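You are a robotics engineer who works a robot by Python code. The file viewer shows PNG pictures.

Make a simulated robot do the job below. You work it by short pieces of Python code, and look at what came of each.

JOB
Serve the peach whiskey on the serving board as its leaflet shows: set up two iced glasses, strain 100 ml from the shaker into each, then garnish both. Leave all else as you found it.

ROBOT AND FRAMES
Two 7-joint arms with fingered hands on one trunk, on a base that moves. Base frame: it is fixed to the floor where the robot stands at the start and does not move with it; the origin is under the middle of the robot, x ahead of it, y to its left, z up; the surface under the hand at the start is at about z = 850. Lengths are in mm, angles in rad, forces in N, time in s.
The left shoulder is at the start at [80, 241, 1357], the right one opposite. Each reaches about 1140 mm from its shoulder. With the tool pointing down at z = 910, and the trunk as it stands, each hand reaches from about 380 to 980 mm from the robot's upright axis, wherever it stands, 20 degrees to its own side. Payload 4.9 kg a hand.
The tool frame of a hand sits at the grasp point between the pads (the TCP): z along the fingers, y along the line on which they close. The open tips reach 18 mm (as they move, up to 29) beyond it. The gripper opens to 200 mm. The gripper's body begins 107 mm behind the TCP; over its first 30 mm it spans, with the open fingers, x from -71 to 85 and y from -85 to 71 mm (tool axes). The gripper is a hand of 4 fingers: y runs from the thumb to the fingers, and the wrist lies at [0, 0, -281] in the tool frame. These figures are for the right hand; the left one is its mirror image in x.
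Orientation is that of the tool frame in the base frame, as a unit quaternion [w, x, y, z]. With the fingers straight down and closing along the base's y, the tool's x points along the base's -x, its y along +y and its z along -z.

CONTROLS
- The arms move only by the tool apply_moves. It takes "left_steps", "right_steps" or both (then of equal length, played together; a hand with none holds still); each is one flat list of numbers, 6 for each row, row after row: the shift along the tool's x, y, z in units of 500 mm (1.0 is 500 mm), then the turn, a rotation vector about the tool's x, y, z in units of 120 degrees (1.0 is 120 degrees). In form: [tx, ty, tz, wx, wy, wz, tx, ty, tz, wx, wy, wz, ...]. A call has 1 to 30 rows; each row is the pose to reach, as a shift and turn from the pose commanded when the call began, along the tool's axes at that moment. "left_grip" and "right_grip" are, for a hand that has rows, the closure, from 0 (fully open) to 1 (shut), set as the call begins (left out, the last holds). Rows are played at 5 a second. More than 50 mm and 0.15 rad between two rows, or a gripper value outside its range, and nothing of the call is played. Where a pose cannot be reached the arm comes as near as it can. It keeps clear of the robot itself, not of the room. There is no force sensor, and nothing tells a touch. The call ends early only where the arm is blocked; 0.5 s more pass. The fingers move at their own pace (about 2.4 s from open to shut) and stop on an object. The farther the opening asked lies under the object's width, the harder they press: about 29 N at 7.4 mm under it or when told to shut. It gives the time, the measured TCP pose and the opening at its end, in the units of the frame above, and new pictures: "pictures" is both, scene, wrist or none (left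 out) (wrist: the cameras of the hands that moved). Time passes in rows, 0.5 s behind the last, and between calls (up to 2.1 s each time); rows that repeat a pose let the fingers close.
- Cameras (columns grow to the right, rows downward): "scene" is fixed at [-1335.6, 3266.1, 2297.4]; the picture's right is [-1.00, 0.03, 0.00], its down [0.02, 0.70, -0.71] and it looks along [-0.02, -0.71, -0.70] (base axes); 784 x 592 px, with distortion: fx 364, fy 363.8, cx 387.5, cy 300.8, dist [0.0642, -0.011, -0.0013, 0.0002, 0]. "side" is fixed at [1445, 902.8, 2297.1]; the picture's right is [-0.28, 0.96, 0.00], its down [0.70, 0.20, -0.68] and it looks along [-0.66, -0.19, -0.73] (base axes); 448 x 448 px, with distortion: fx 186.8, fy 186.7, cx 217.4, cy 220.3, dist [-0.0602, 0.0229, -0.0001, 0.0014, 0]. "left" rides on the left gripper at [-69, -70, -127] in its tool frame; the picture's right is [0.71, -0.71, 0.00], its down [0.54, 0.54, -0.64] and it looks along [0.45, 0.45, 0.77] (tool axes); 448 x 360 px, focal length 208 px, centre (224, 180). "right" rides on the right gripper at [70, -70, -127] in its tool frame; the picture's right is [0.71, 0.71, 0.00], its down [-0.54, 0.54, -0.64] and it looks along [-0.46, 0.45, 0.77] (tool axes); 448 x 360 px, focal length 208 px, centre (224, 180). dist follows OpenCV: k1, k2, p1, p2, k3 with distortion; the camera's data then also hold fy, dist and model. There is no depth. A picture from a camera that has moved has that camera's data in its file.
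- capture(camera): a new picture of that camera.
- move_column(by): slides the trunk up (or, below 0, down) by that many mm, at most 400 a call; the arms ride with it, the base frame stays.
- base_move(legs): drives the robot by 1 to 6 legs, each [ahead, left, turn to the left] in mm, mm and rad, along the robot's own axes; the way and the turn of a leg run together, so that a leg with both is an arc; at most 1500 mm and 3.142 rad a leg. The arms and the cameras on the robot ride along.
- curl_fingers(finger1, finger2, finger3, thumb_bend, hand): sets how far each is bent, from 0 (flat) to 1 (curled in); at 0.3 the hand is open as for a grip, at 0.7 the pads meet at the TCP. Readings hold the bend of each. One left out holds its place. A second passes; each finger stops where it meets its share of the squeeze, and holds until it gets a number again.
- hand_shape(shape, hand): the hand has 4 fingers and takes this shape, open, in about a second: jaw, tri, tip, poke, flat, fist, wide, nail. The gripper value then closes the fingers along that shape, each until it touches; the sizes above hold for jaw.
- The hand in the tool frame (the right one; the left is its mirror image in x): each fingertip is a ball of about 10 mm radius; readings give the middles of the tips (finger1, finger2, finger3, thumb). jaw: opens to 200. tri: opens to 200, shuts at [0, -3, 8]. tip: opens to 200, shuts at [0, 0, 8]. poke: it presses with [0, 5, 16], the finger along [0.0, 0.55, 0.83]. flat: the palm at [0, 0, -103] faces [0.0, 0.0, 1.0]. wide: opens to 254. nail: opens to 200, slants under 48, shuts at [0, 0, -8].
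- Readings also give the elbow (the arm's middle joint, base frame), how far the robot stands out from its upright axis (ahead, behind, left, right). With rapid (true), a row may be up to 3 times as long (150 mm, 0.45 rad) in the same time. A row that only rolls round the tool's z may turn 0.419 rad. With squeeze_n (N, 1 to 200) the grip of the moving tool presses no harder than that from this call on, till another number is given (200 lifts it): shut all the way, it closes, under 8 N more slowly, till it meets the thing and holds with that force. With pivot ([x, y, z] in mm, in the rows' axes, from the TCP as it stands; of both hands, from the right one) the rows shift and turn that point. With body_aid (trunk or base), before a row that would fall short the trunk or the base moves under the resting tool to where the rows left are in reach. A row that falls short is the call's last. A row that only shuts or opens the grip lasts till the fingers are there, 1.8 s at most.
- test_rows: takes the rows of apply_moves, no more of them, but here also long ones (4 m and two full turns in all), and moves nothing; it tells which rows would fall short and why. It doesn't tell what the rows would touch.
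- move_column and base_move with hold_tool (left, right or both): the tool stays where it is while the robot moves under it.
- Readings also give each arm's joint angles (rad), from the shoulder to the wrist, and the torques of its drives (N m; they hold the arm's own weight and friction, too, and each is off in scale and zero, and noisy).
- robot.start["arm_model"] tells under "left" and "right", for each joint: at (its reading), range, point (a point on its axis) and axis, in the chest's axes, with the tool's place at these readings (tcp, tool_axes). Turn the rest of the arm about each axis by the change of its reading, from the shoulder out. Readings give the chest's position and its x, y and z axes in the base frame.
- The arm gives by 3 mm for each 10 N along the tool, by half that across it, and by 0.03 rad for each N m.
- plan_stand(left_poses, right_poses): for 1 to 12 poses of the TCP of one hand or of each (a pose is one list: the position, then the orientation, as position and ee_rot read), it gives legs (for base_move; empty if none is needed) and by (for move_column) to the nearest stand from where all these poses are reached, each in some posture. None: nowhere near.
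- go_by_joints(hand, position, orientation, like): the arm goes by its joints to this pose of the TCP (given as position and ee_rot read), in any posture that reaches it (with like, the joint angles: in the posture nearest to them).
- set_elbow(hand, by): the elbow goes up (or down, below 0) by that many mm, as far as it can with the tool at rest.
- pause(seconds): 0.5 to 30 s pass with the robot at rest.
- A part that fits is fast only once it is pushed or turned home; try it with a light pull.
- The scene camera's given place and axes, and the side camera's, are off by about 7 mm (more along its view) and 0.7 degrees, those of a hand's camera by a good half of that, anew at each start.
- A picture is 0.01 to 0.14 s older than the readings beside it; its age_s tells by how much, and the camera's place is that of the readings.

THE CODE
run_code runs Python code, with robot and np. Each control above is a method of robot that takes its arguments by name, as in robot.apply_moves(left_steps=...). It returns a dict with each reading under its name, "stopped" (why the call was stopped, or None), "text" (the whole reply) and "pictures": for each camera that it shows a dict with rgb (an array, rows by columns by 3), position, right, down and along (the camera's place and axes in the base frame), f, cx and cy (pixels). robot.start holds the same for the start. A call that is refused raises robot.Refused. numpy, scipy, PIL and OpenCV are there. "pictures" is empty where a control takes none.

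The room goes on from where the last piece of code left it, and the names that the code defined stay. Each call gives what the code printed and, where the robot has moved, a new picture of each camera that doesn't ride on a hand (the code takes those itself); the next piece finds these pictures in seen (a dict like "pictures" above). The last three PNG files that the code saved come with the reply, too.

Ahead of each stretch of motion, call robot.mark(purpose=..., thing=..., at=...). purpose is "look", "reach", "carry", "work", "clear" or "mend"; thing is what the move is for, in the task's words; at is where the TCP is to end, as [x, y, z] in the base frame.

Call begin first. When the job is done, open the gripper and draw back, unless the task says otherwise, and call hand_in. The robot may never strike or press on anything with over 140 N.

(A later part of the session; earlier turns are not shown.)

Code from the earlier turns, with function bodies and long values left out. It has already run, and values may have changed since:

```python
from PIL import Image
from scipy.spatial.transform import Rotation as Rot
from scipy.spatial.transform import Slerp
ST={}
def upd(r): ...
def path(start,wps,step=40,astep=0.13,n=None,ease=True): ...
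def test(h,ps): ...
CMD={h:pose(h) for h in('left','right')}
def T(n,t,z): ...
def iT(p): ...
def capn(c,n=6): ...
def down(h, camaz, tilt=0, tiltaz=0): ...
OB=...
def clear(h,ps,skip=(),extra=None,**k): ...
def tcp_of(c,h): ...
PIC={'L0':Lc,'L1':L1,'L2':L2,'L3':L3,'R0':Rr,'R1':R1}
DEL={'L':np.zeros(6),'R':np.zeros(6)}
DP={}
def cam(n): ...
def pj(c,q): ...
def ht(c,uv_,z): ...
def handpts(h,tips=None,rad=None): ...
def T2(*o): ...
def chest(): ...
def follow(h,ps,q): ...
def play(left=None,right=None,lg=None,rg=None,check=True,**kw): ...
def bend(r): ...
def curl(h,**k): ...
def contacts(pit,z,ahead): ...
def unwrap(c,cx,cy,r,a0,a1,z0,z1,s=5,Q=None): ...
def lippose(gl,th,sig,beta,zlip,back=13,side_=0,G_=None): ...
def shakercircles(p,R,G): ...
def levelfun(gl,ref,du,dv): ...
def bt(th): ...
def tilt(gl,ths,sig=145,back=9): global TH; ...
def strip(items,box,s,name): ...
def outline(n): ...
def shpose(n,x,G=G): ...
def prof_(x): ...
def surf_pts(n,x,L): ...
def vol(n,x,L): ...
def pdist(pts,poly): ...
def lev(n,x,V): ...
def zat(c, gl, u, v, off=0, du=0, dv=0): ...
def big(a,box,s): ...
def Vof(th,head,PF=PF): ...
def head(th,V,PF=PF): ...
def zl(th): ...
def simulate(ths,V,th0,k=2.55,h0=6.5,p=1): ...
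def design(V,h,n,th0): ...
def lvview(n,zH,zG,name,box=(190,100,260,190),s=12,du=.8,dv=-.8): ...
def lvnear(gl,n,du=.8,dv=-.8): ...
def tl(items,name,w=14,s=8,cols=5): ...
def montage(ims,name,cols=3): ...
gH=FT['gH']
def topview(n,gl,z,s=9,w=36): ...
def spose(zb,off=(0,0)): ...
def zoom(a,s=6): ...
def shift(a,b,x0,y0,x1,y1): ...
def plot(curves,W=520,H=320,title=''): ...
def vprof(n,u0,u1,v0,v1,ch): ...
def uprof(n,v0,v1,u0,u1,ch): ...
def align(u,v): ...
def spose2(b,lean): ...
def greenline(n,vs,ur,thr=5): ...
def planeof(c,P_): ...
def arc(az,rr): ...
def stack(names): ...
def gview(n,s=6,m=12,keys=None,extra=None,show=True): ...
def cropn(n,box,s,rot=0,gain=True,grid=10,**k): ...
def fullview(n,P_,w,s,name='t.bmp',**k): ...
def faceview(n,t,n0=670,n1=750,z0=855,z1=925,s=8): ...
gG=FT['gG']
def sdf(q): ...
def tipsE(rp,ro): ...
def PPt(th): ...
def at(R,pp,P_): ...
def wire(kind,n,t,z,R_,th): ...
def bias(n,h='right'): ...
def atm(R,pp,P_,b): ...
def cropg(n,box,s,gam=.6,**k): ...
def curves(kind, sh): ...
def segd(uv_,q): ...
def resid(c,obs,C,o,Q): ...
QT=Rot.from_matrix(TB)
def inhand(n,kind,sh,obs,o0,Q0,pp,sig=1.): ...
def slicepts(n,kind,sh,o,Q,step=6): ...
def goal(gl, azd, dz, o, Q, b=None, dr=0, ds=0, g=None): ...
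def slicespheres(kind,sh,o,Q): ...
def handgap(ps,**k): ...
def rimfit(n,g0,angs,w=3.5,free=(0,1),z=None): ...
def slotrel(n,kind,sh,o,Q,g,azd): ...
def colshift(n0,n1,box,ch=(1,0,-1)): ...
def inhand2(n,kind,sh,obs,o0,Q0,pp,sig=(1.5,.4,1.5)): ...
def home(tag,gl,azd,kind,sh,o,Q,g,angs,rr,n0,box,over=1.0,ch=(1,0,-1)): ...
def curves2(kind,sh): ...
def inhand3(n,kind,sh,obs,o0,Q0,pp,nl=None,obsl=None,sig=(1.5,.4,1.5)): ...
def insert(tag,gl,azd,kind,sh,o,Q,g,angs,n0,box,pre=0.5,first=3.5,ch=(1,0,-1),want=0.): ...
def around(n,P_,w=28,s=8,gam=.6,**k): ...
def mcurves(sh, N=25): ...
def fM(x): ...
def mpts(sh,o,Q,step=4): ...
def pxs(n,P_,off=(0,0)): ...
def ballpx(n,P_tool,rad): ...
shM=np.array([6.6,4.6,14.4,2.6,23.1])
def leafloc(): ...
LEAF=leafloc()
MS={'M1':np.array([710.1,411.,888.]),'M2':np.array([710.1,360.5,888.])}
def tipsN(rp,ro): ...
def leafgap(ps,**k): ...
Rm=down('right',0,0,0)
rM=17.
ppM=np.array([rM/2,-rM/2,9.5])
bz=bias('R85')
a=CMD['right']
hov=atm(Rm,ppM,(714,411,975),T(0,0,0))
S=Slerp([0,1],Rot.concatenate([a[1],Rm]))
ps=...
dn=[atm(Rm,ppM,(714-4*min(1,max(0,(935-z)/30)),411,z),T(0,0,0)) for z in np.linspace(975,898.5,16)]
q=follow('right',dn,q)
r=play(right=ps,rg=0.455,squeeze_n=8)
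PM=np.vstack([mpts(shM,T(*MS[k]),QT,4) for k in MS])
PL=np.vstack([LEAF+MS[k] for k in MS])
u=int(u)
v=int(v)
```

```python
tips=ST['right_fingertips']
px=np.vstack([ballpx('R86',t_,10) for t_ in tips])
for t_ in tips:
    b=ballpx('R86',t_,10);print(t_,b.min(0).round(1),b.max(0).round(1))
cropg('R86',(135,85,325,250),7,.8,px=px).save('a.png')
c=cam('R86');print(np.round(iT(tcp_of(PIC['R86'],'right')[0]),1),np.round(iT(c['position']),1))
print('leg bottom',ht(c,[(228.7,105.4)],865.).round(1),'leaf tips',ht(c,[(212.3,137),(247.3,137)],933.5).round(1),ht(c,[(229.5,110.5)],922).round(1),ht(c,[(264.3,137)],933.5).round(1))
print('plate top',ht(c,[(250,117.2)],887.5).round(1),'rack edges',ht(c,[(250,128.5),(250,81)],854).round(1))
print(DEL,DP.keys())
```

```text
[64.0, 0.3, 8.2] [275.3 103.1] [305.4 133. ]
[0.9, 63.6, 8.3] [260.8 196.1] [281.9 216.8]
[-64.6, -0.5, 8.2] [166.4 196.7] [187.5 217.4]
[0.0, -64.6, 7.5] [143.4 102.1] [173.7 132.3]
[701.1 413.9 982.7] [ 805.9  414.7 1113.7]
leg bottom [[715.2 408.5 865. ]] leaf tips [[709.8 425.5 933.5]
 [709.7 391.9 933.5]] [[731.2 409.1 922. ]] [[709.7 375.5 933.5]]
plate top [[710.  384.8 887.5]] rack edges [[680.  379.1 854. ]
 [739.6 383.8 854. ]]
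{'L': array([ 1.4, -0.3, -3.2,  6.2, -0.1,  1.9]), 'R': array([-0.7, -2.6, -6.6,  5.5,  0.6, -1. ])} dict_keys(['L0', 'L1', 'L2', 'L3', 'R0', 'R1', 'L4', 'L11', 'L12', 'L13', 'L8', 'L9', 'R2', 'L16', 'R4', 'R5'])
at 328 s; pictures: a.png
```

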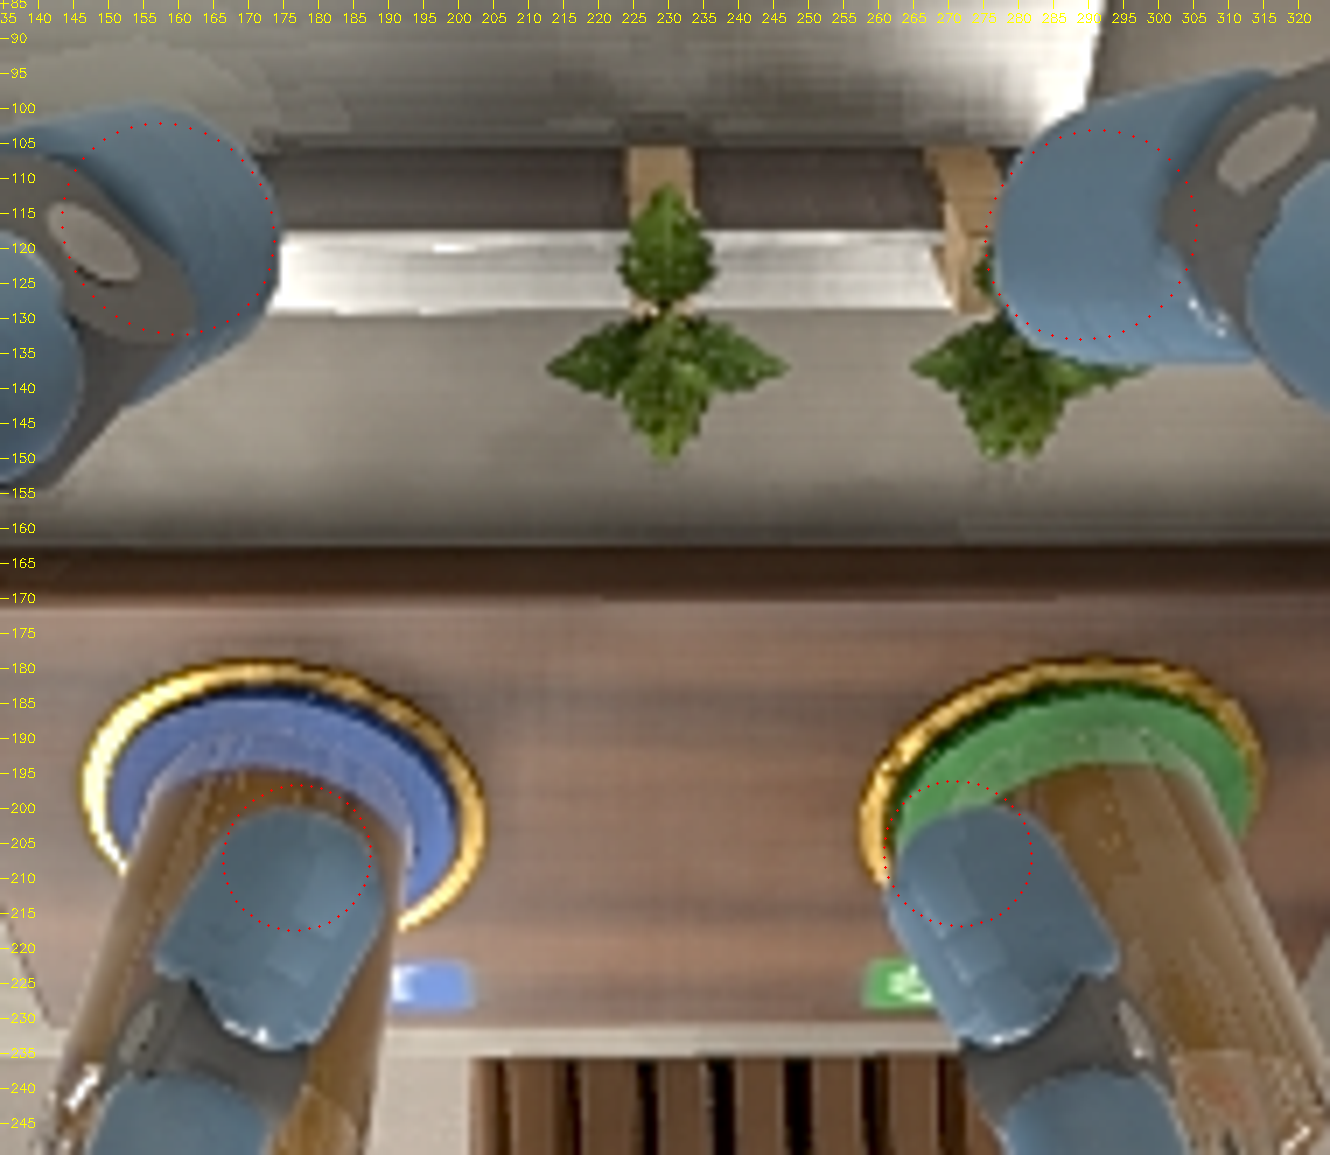

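```python
a=CMD['right']
ps=[(a[0]+T(*d),a[1]) for d in((0,-.5,-14),(0,-1.5,-38),(-.5,-3,-58),(-2.2,-4.2,-70),(-3.1,-4.2,-75.2))]
r=play(right=ps)
PIC['R87']=capn('right',8);PIC['L78']=capn('left',6)
c=cam('R87');p,R=tcp_of(PIC['R87'],'right');print(np.round(iT(p),1),'pinch',np.round(iT(p+R.apply(ppM)),1))
MS['M1'][1]=408.6;MS['M2'][1]=358.5
PM=np.vstack([mpts(shM,T(*MS[k]),QT,4) for k in MS]);PL=np.vstack([LEAF+MS[k] for k in MS])
Image.fromarray(PIC['R87']['rgb']).resize((896,720),Image.BICUBIC).save('a.png')
u,v=pj(c,np.array([[710,409,890.]]))[0];u=int(u);v=int(v)
px=np.vstack([pxs('R87',PM)]+[ballpx('R87',t_,7.4) for t_ in([17,0,9.5],[0,-17,9.5])])
montage([cropg('R87',(u-35,v-35,u+35,v+45),12,.8),cropg('R87',(u-35,v-35,u+35,v+45),12,.8,px=px)],'b.png',2)
cl=cam('L78');tp=iT(p+R.apply(np.array(ST['right_fingertips'])))
cropg('L78',(225,105,325,185),10,.8,px=pxs('L78',np.vstack([PM[::3],tp]),(.8,-.8))).rotate(180).save('c.png')
```

```text
right t 330.0 pos [809.2   4.5 909.7] err [0.6 1.6 0.4] rot err 0.003 open 108.4 q [0.192, 1.475, -1.822, 1.403, 1.513, -1.307, -2.69] elbow [478.4, -221.9, 1306.6]
[697.4 408.6 908.8] pinch [709.5 408.6 899.3]
at 330 s; pictures: scene, side, a.png, b.png, c.png
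```

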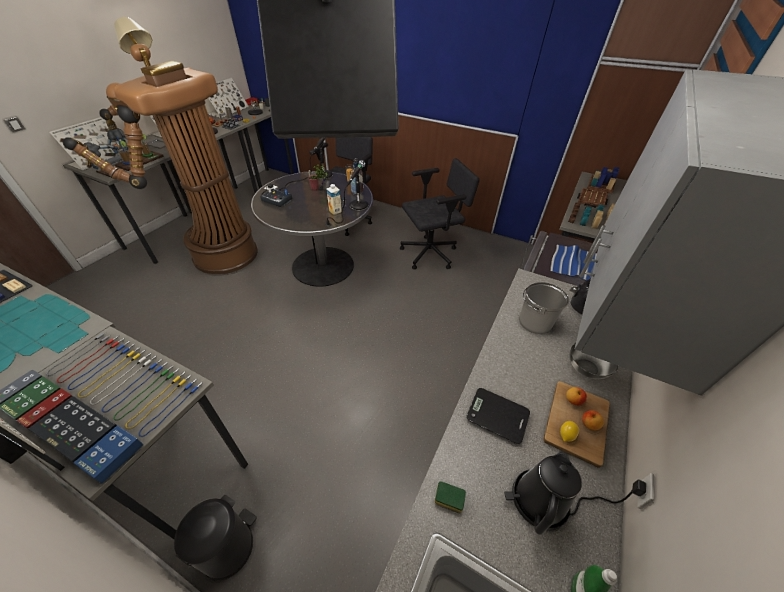

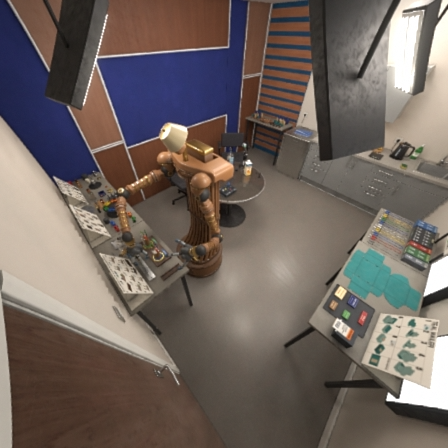

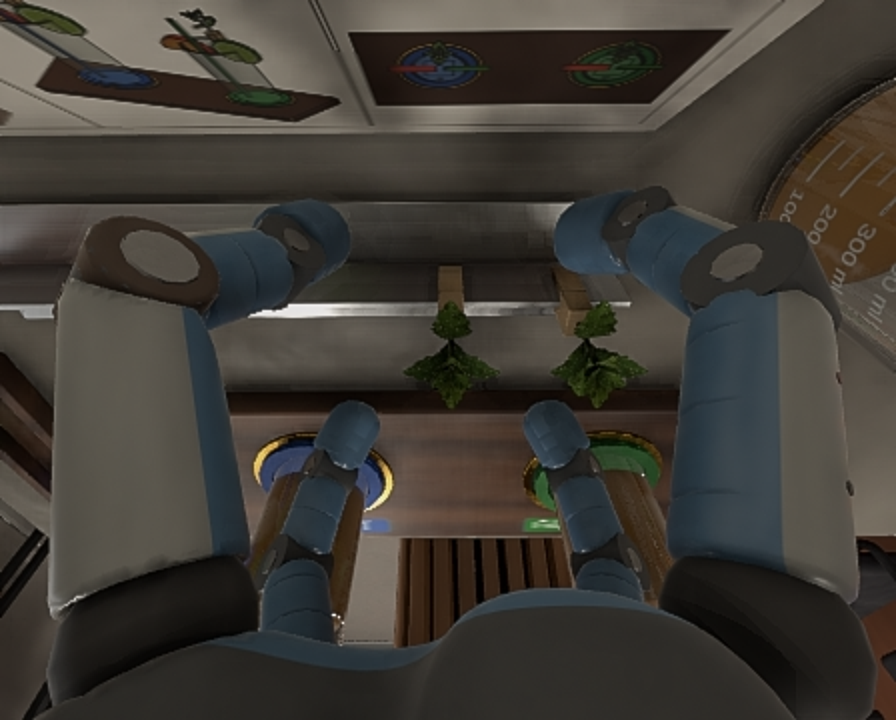

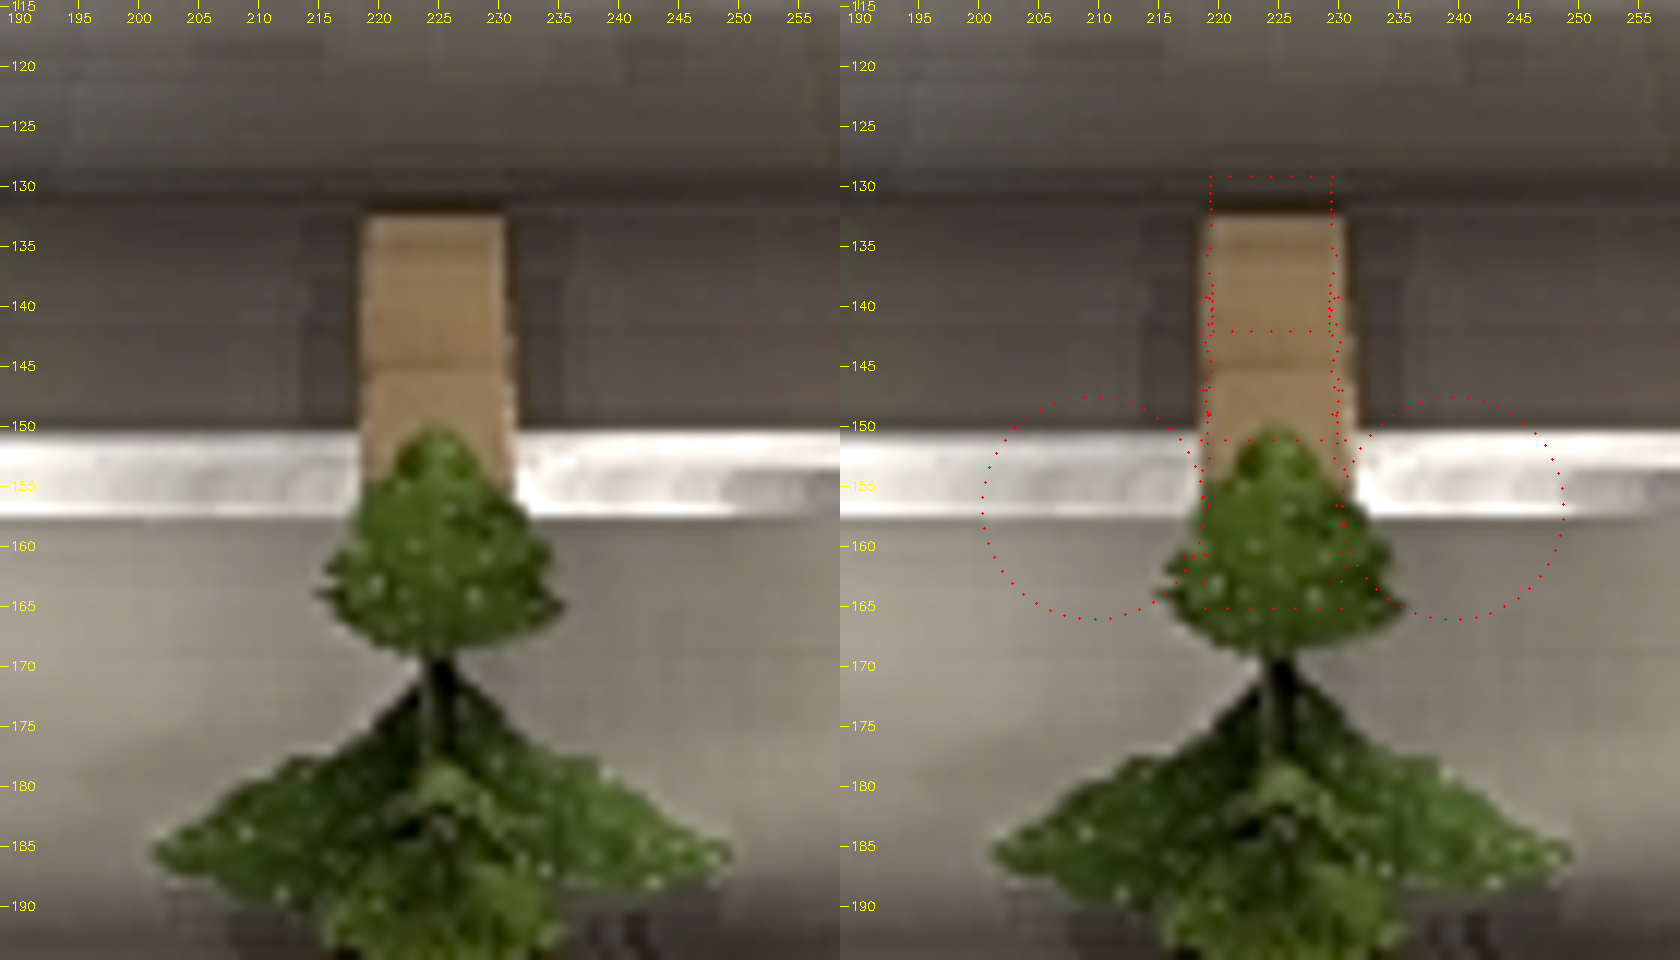

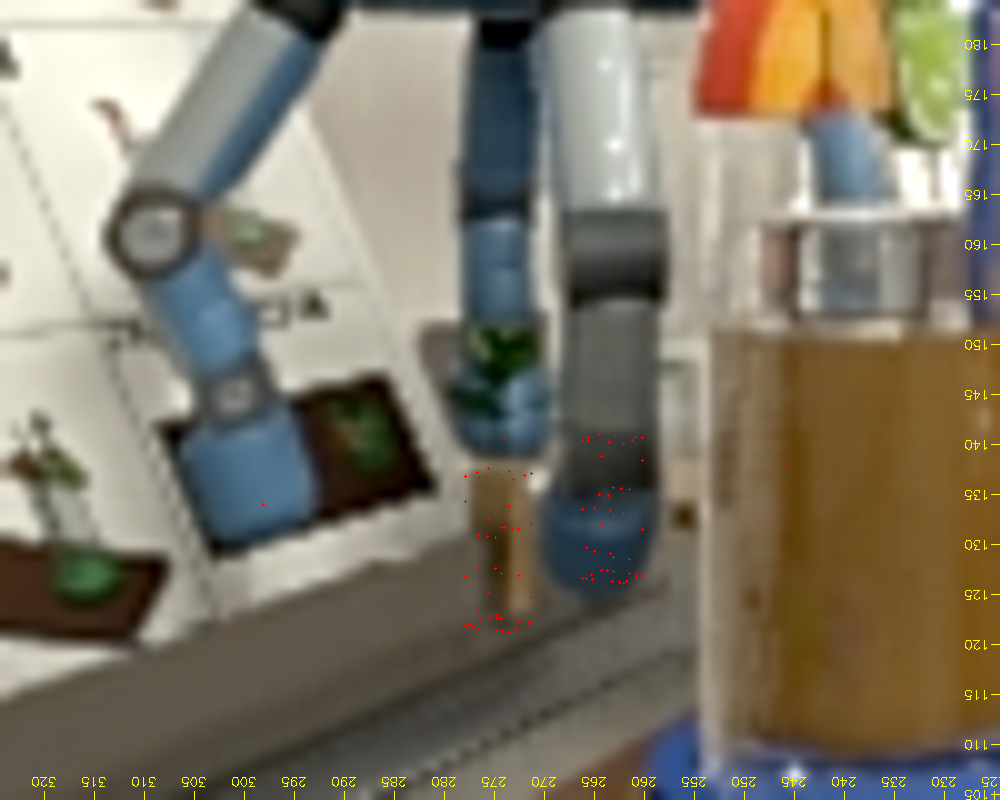

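```python
def ballw(n,C,rad):
    c=cam(n);d=C-c['position'];d/=np.linalg.norm(d)
    e1=np.cross(d,[0,0,1.]);e1/=np.linalg.norm(e1);e2=np.cross(d,e1);a=np.radians(np.arange(0,360,12.))
    return pj(c,iT(C+rad*(np.outer(np.cos(a),e1)+np.outer(np.sin(a),e2))))
p,R=tcp_of(PIC['R87'],'right')
px=np.vstack([ballw('L78',p+R.apply(t_),10) for t_ in ST['right_fingertips']]+[pxs('L78',mpts(shM,T(*MS['M1']),QT,8))])+[.8,-.8]
montage([cropg('L78',(252,115,312,160),15,.8).rotate(180),cropg('L78',(252,115,312,160),15,.8,px=px).rotate(180)],'a.png',2)
c=cam('R87');print(np.round(iT(c['position']),1))
print('plate',ht(c,[(210,150.3)],887.5).round(1),'rack',ht(c,[(210,157.6),(210,101.5)],854).round(1))
for nm,v_ in(('legbot',132.4),('junction',144.8),('leaf tip',150),('t leaf',185.5)):
    print(nm,[ (z,ht(c,[(225,v_)],z)[0,0].round(1)) for z in {'legbot':(865,868,871),'junction':(886,888,890),'leaf tip':(922,),'t leaf':(933.5,)}[nm]])
# two-view intersection in the n-z plane
for nm,o_ in(('legbot',((228.7,105.4),(224.8,132.4))),('plate',((250,117.2),(250,150.3))),('leaf',((229.5,110.5),(224.7,150))),('tleaf',((212.3,137),(200.8,185.5)))):
    print(nm,T2(('R86',*o_[0]),('R87',*o_[1])))
```

```text
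[ 802.1  409.3 1039.9]
plate [[708.4 421.  887.5]] rack [[678.7 423.9 854. ]
 [737.9 421.3 854. ]]
legbot [(865, np.float64(713.6)), (868, np.float64(715.1)), (871, np.float64(716.6))]
junction [(886, np.float64(712.8)), (888, np.float64(714.0)), (890, np.float64(715.1))]
leaf tip [(922, np.float64(729.8))]
t leaf [(933.5, np.float64(708.9))]
legbot (array([719. , 408.5, 875.6]), [[0.2, 0.0], [-0.2, -0.0]])
plate (array([713.5, 387. , 896. ]), [[-1.1, 0.0], [1.4, -0.0]])
leaf (array([733.4, 409. , 927.7]), [[0.3, 0.0], [-0.4, -0.1]])
tleaf (array([710.6, 425. , 935.3]), [[0.4, 0.1], [-0.6, -0.1]])
at 330 s; pictures: a.png
```

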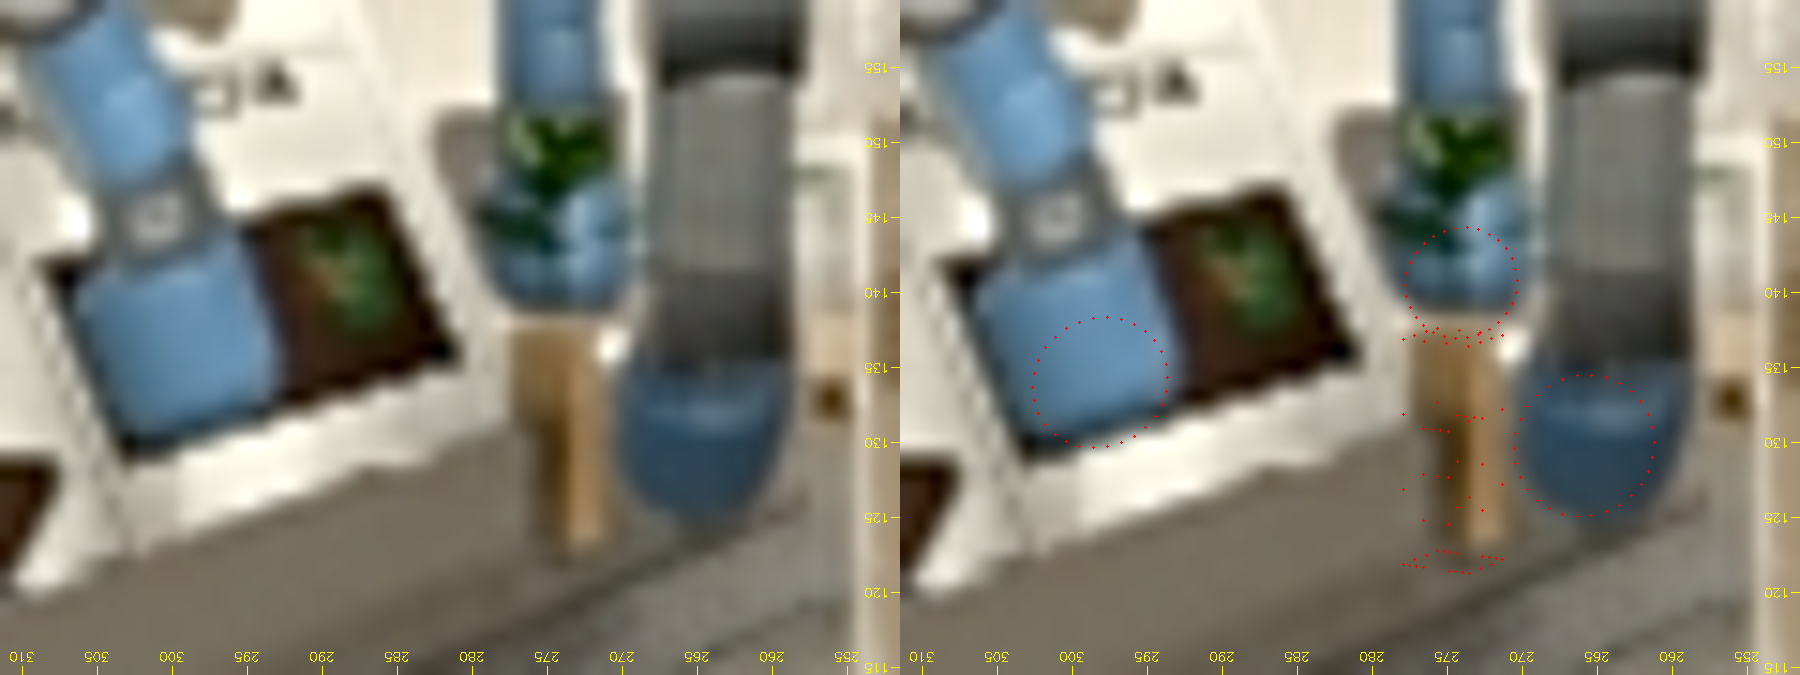

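```python
a=CMD['right'];r=play(right=[(a[0]+T(-.9,.4,1.6),a[1])])
PIC['R88']=capn('right',8)
r=curl('right',finger1=bend(14),thumb_bend=bend(14));r=upd(robot.pause(seconds=.7));print(r['right_fingertips'],r['right_bend'])
PIC['R89']=capn('right',8);PIC['L79']=capn('left',6)
for n in('R88','R89'):
    p,R=tcp_of(PIC[n],'right');print(np.round(iT(p),1),'pinch',np.round(iT(p+R.apply(ppM)),1))
montage([cropg(n,(190,120,260,210),11,.8) for n in('R88','R89')],'b.png',2)
cropg('L79',(252,115,312,160),15,.8).rotate(180).save('c.png')
```

```text
right t 330.4 pos [808.3   5.  911.7] err [0.2 1.3 0.8] rot err 0.003 open 108.4 q [0.192, 1.475, -1.82, 1.407, 1.513, -1.309, -2.688] elbow [478.4, -221.9, 1306.6]
331.7 None [0.5, 0.48, 0.48, 0.56] [[57.9, -0.1, 11.4], [0.9, 63.6, 8.3], [-64.6, -0.5, 8.2], [0.5, -54.5, 11.6]]
[[55.6, -0.1, 14.0], [0.9, 63.6, 8.3], [-64.6, -0.5, 8.2], [0.1, -47.0, 15.5]] [0.51, 0.48, 0.48, 0.6]
[695.9 409.  909.6] pinch [707.9 409.  900.1]
[695.8 409.  909.5] pinch [707.8 409.  900. ]
at 332 s; pictures: scene, side, b.png, c.png
```

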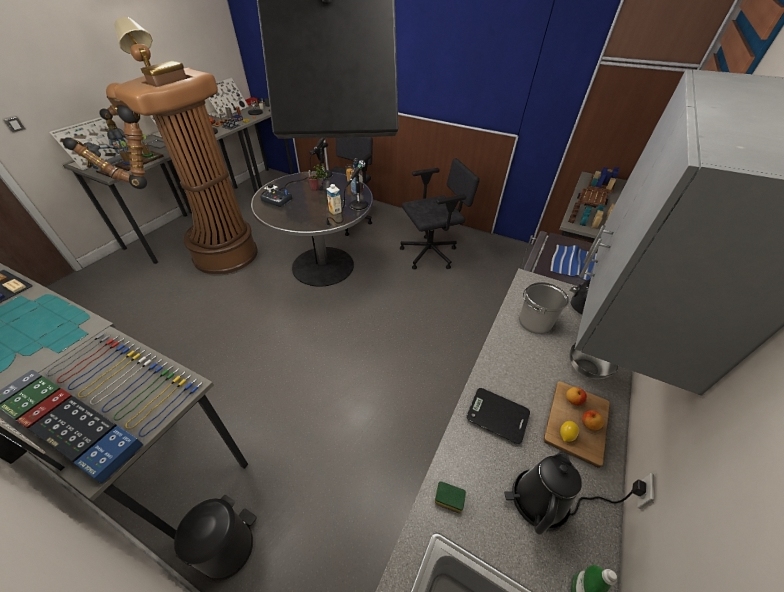

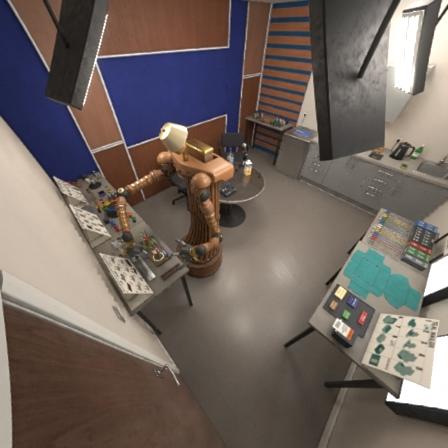

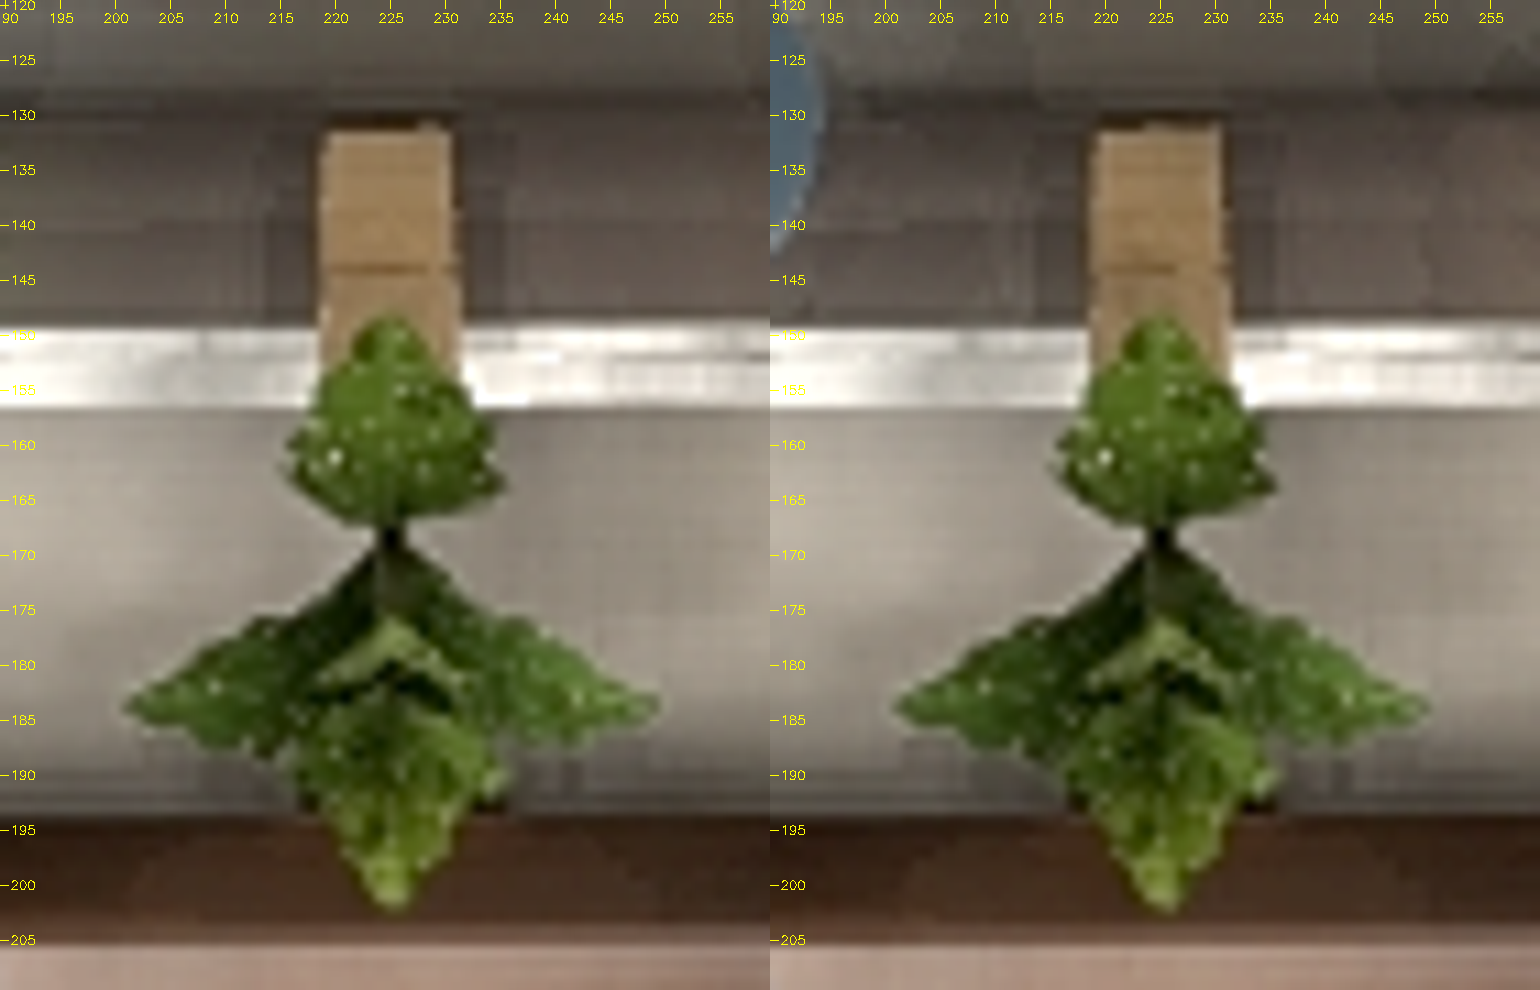

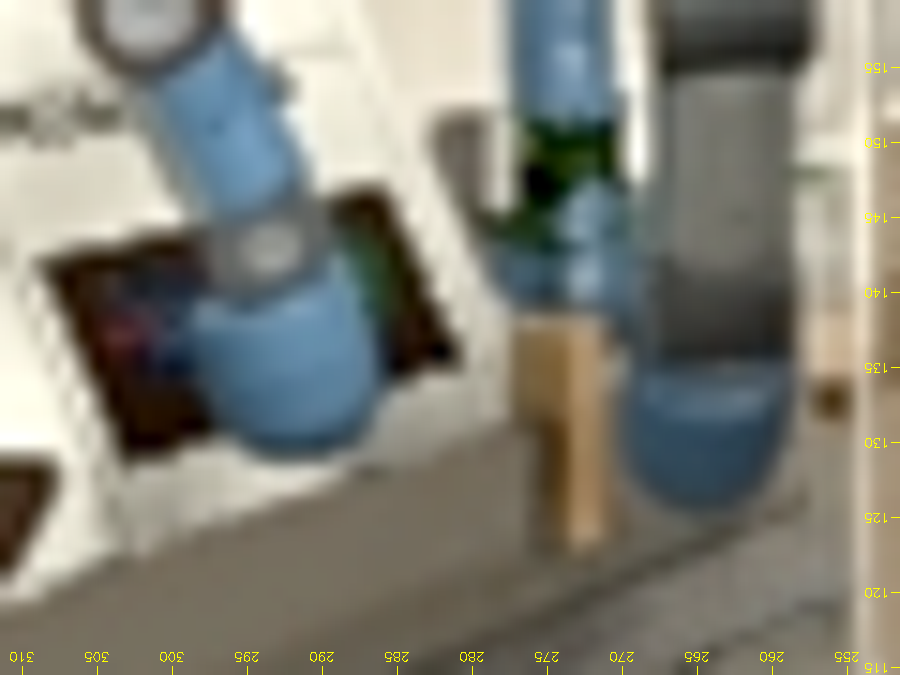

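```python
print(r['text'][:1500])
PIC['R90']=capn('right',6);PIC['L80']=capn('left',6)
montage([Image.fromarray(PIC[n]['rgb'][60:280,90:360]).resize((810,660),Image.BICUBIC) for n in('R89','R90')],'a.png',2)
cropg('L80',(252,115,312,160),15,.8).rotate(180).save('c.png')
r=upd(robot.pause(seconds=.5));print(r['time'],r['right_fingertips'],r['right_bend'])
```

```text
time: 332.4
left_position: [735.5, 367.8, 1007.9]
left_ee_rot: [0.398, 0.816, -0.395, 0.136]
left_opening: 199.0
left_shape: jaw
left_bend: [0.3, 0.3, 0.3, 0.29]
left_fingertips: [[-110.7, 0.3, 7.9], [0.2, 109.5, 8.4], [109.7, 0.0, 7.6], [0.6, -108.6, 7.3]]
left_joint angles: [1.866, 0.335, -1.192, 2.232, 1.436, -2.018, -1.742]
left_joint torques: [-1.28, 5.93, 5.97, 8.26, 0.65, 1.37, 0.15]
left_elbow: [429.5, 605.4, 940.0]
right_position: [808.3, 5.1, 911.6]
right_ee_rot: [0.001, 0.793, -0.609, -0.001]
right_opening: 56.9
right_shape: fingers
right_bend: [0.51, 0.48, 0.48, 0.6]
right_fingertips: [[55.6, -0.1, 14.0], [0.9, 63.6, 8.3], [-64.6, -0.5, 8.2], [0.1, -47.0, 15.5]]
right_joint angles: [0.192, 1.475, -1.82, 1.407, 1.513, -1.309, -2.688]
right_joint torques: [0.96, 35.47, 16.12, 0.15, 0.23, -0.18, 0.0]
right_elbow: [478.4, -221.9, 1306.6]
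trunk travel left (down, up): [-375.0, 465.0]
robot x, y, heading: [164.0, 284.9, -0.517]
stands out: [827.0, 300.0, 616.0, 366.0]
chest position: [170.6, 286.4, 1356.8]
chest axes: [[0.8674, -0.4976, -0.0039], [0.4976, 0.8674, -0.0016], [0.0041, -0.0006, 1.0]]
332.9 [[51.5, 0.4, 14.9], [0.9, 63.6, 8.3], [-64.6, -0.5, 8.2], [-0.1, -37.8, 13.7]] [0.52, 0.48, 0.48, 0.63]
at 333 s; pictures: scene, side, a.png, c.png
```

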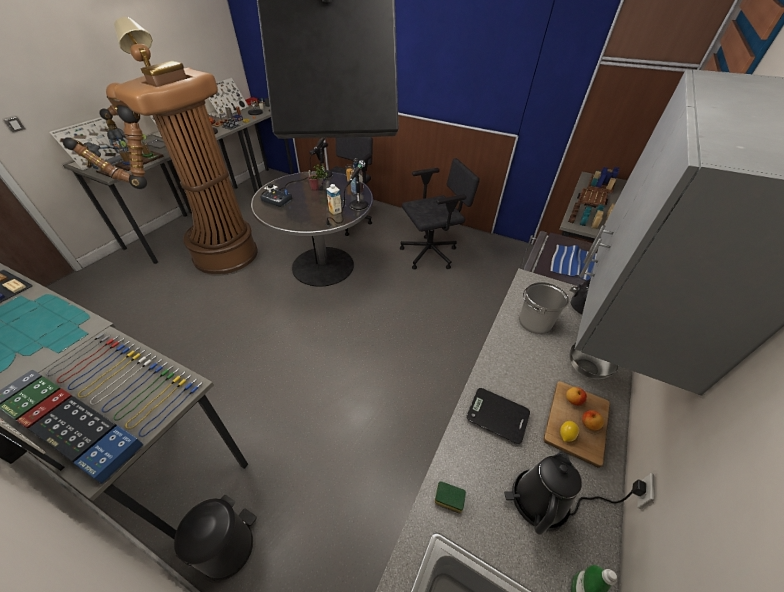

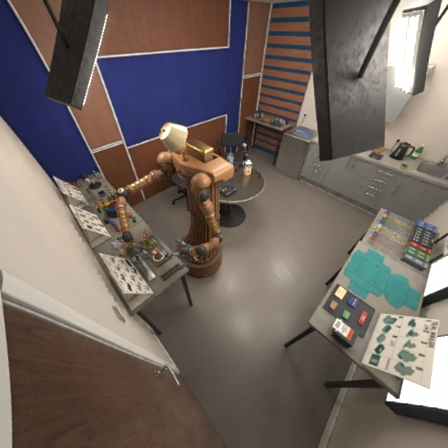

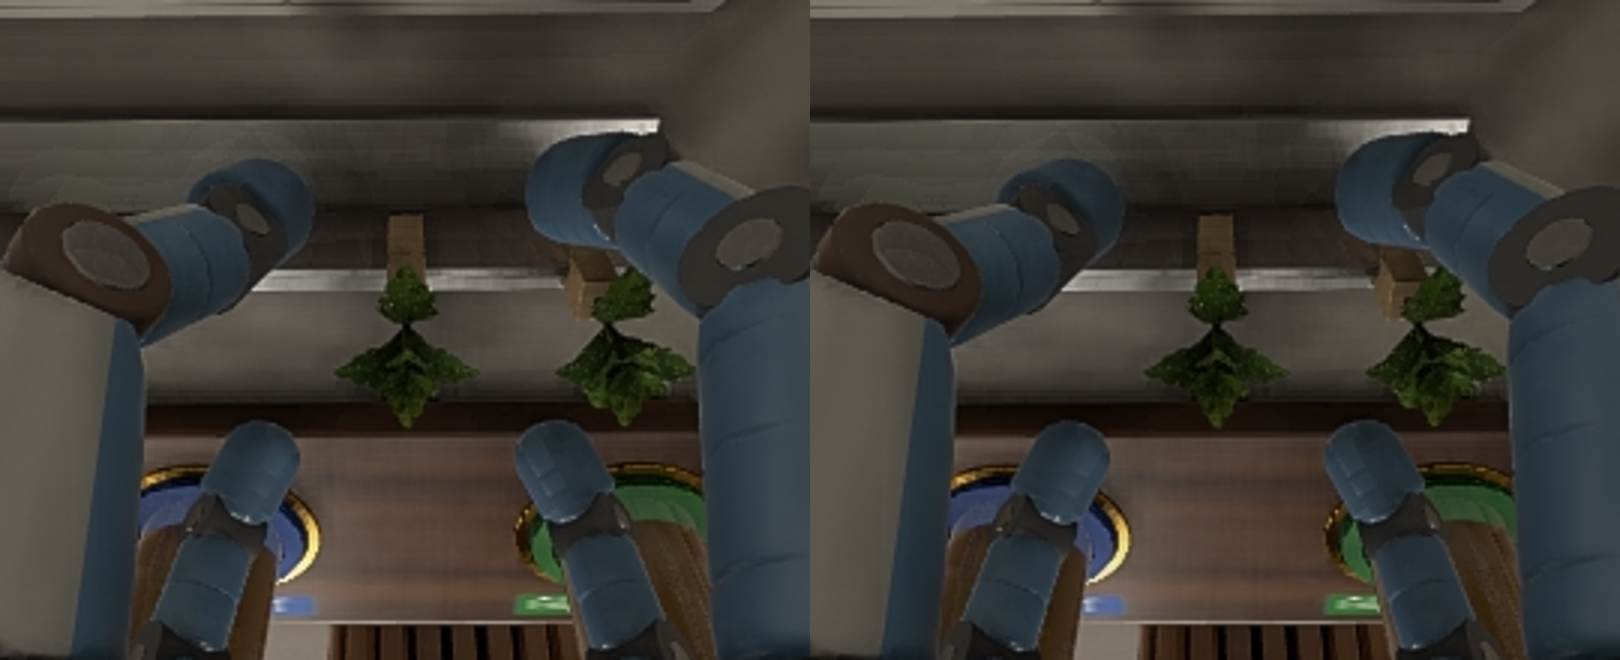

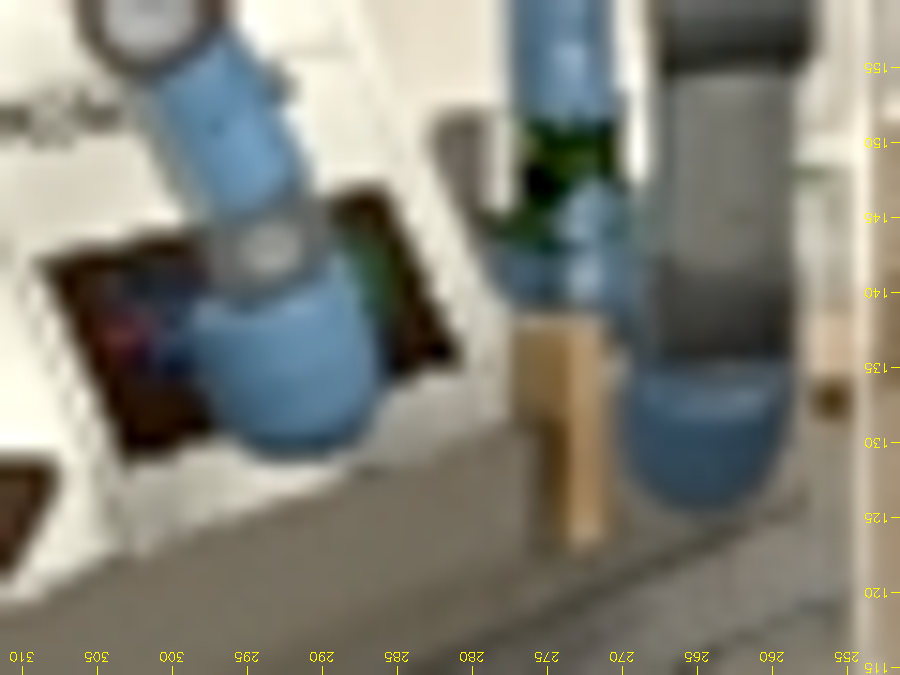

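```python
r=curl('right',finger1=bend(23),thumb_bend=bend(25))
for i in range(5):
    ft=np.array(r['right_fingertips'])
    if ft[0,0]<27: break
    r=upd(robot.pause(seconds=.8));print(r['time'],r['right_fingertips'][0],r['right_fingertips'][3],r['right_bend'])
PIC['R90']=capn('right',8);PIC['L80']=capn('left',6)
montage([cropg(n,(185,115,325,215),6,.8) for n in('R88','R90')],'a.png',2)
cropg('L80',(252,115,312,160),15,.8).rotate(180).save('c.png')
```

```text
334.2 None [0.6, 0.48, 0.48, 0.64] [[32.6, -0.2, 9.7], [0.9, 63.6, 8.3], [-64.6, -0.5, 8.2], [-0.1, -25.3, 8.0]]
335.0 [25.4, 0.2, 7.2] [-0.1, -25.3, 8.0] [0.64, 0.48, 0.48, 0.64]
at 335 s; pictures: scene, side, a.png, c.png
```

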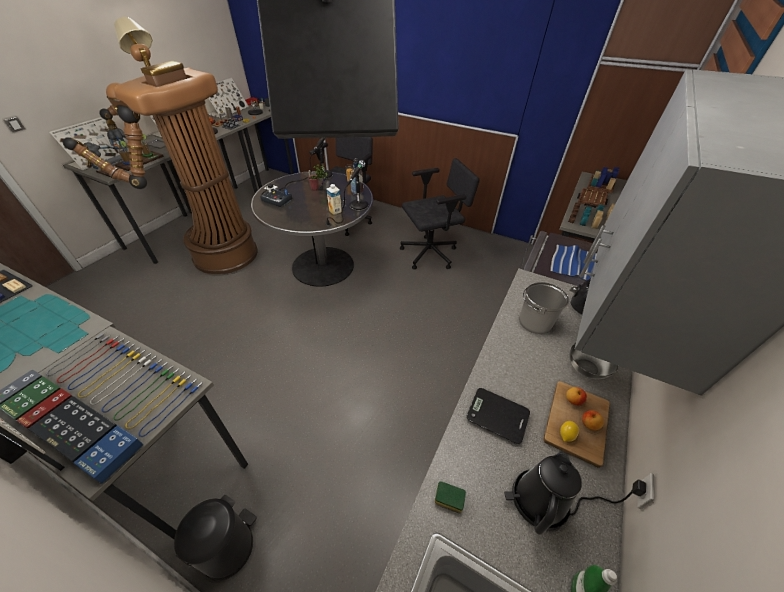

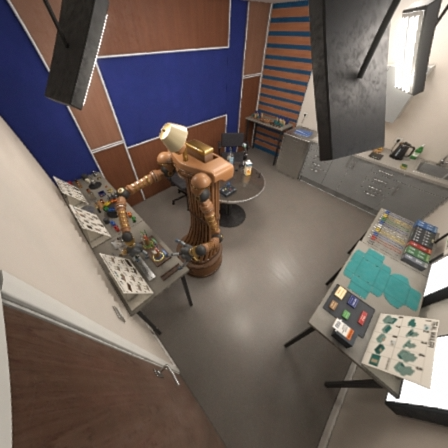

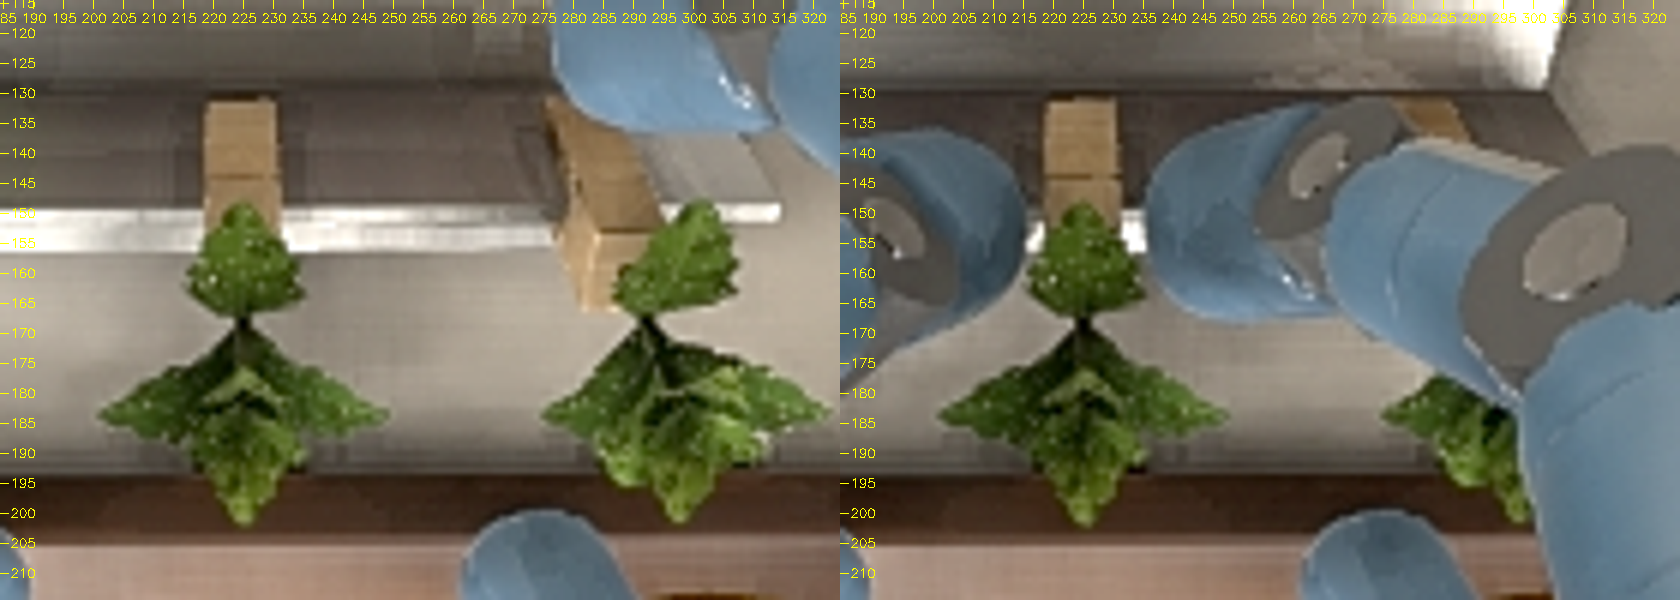

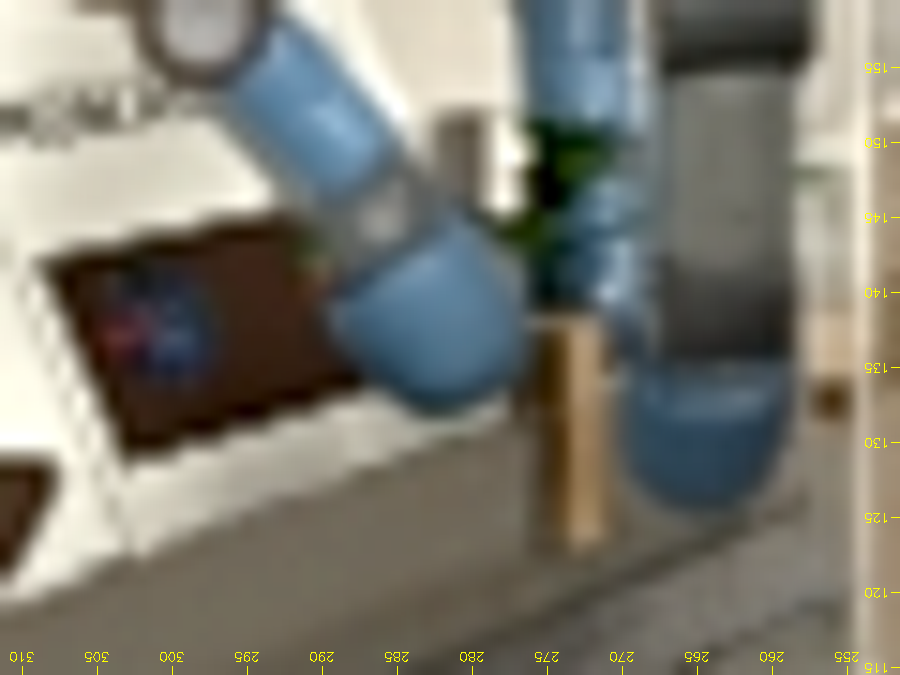

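```python
r=curl('right',finger1=bend(13),thumb_bend=bend(17.5));r=upd(robot.pause(seconds=.6));print(r['time'],r['right_fingertips'],r['right_bend'])
PIC['R91']=capn('right',8);PIC['L81']=capn('left',6)
montage([cropg(n,(190,120,260,210),11,.8) for n in('R90','R91')],'b.png',2)
cropg('L81',(252,115,312,160),15,.8).rotate(180).save('c.png')
```

```text
336.3 None [0.65, 0.48, 0.48, 0.68] [[20.3, 0.8, 9.0], [0.9, 63.6, 8.3], [-64.6, -0.5, 8.2], [0.0, -17.0, 8.4]]
336.9 [[19.9, -0.3, 10.7], [0.9, 63.6, 8.3], [-64.6, -0.5, 8.2], [-0.4, -18.2, 7.9]] [0.65, 0.48, 0.48, 0.67]
at 337 s; pictures: scene, side, b.png, c.png
```

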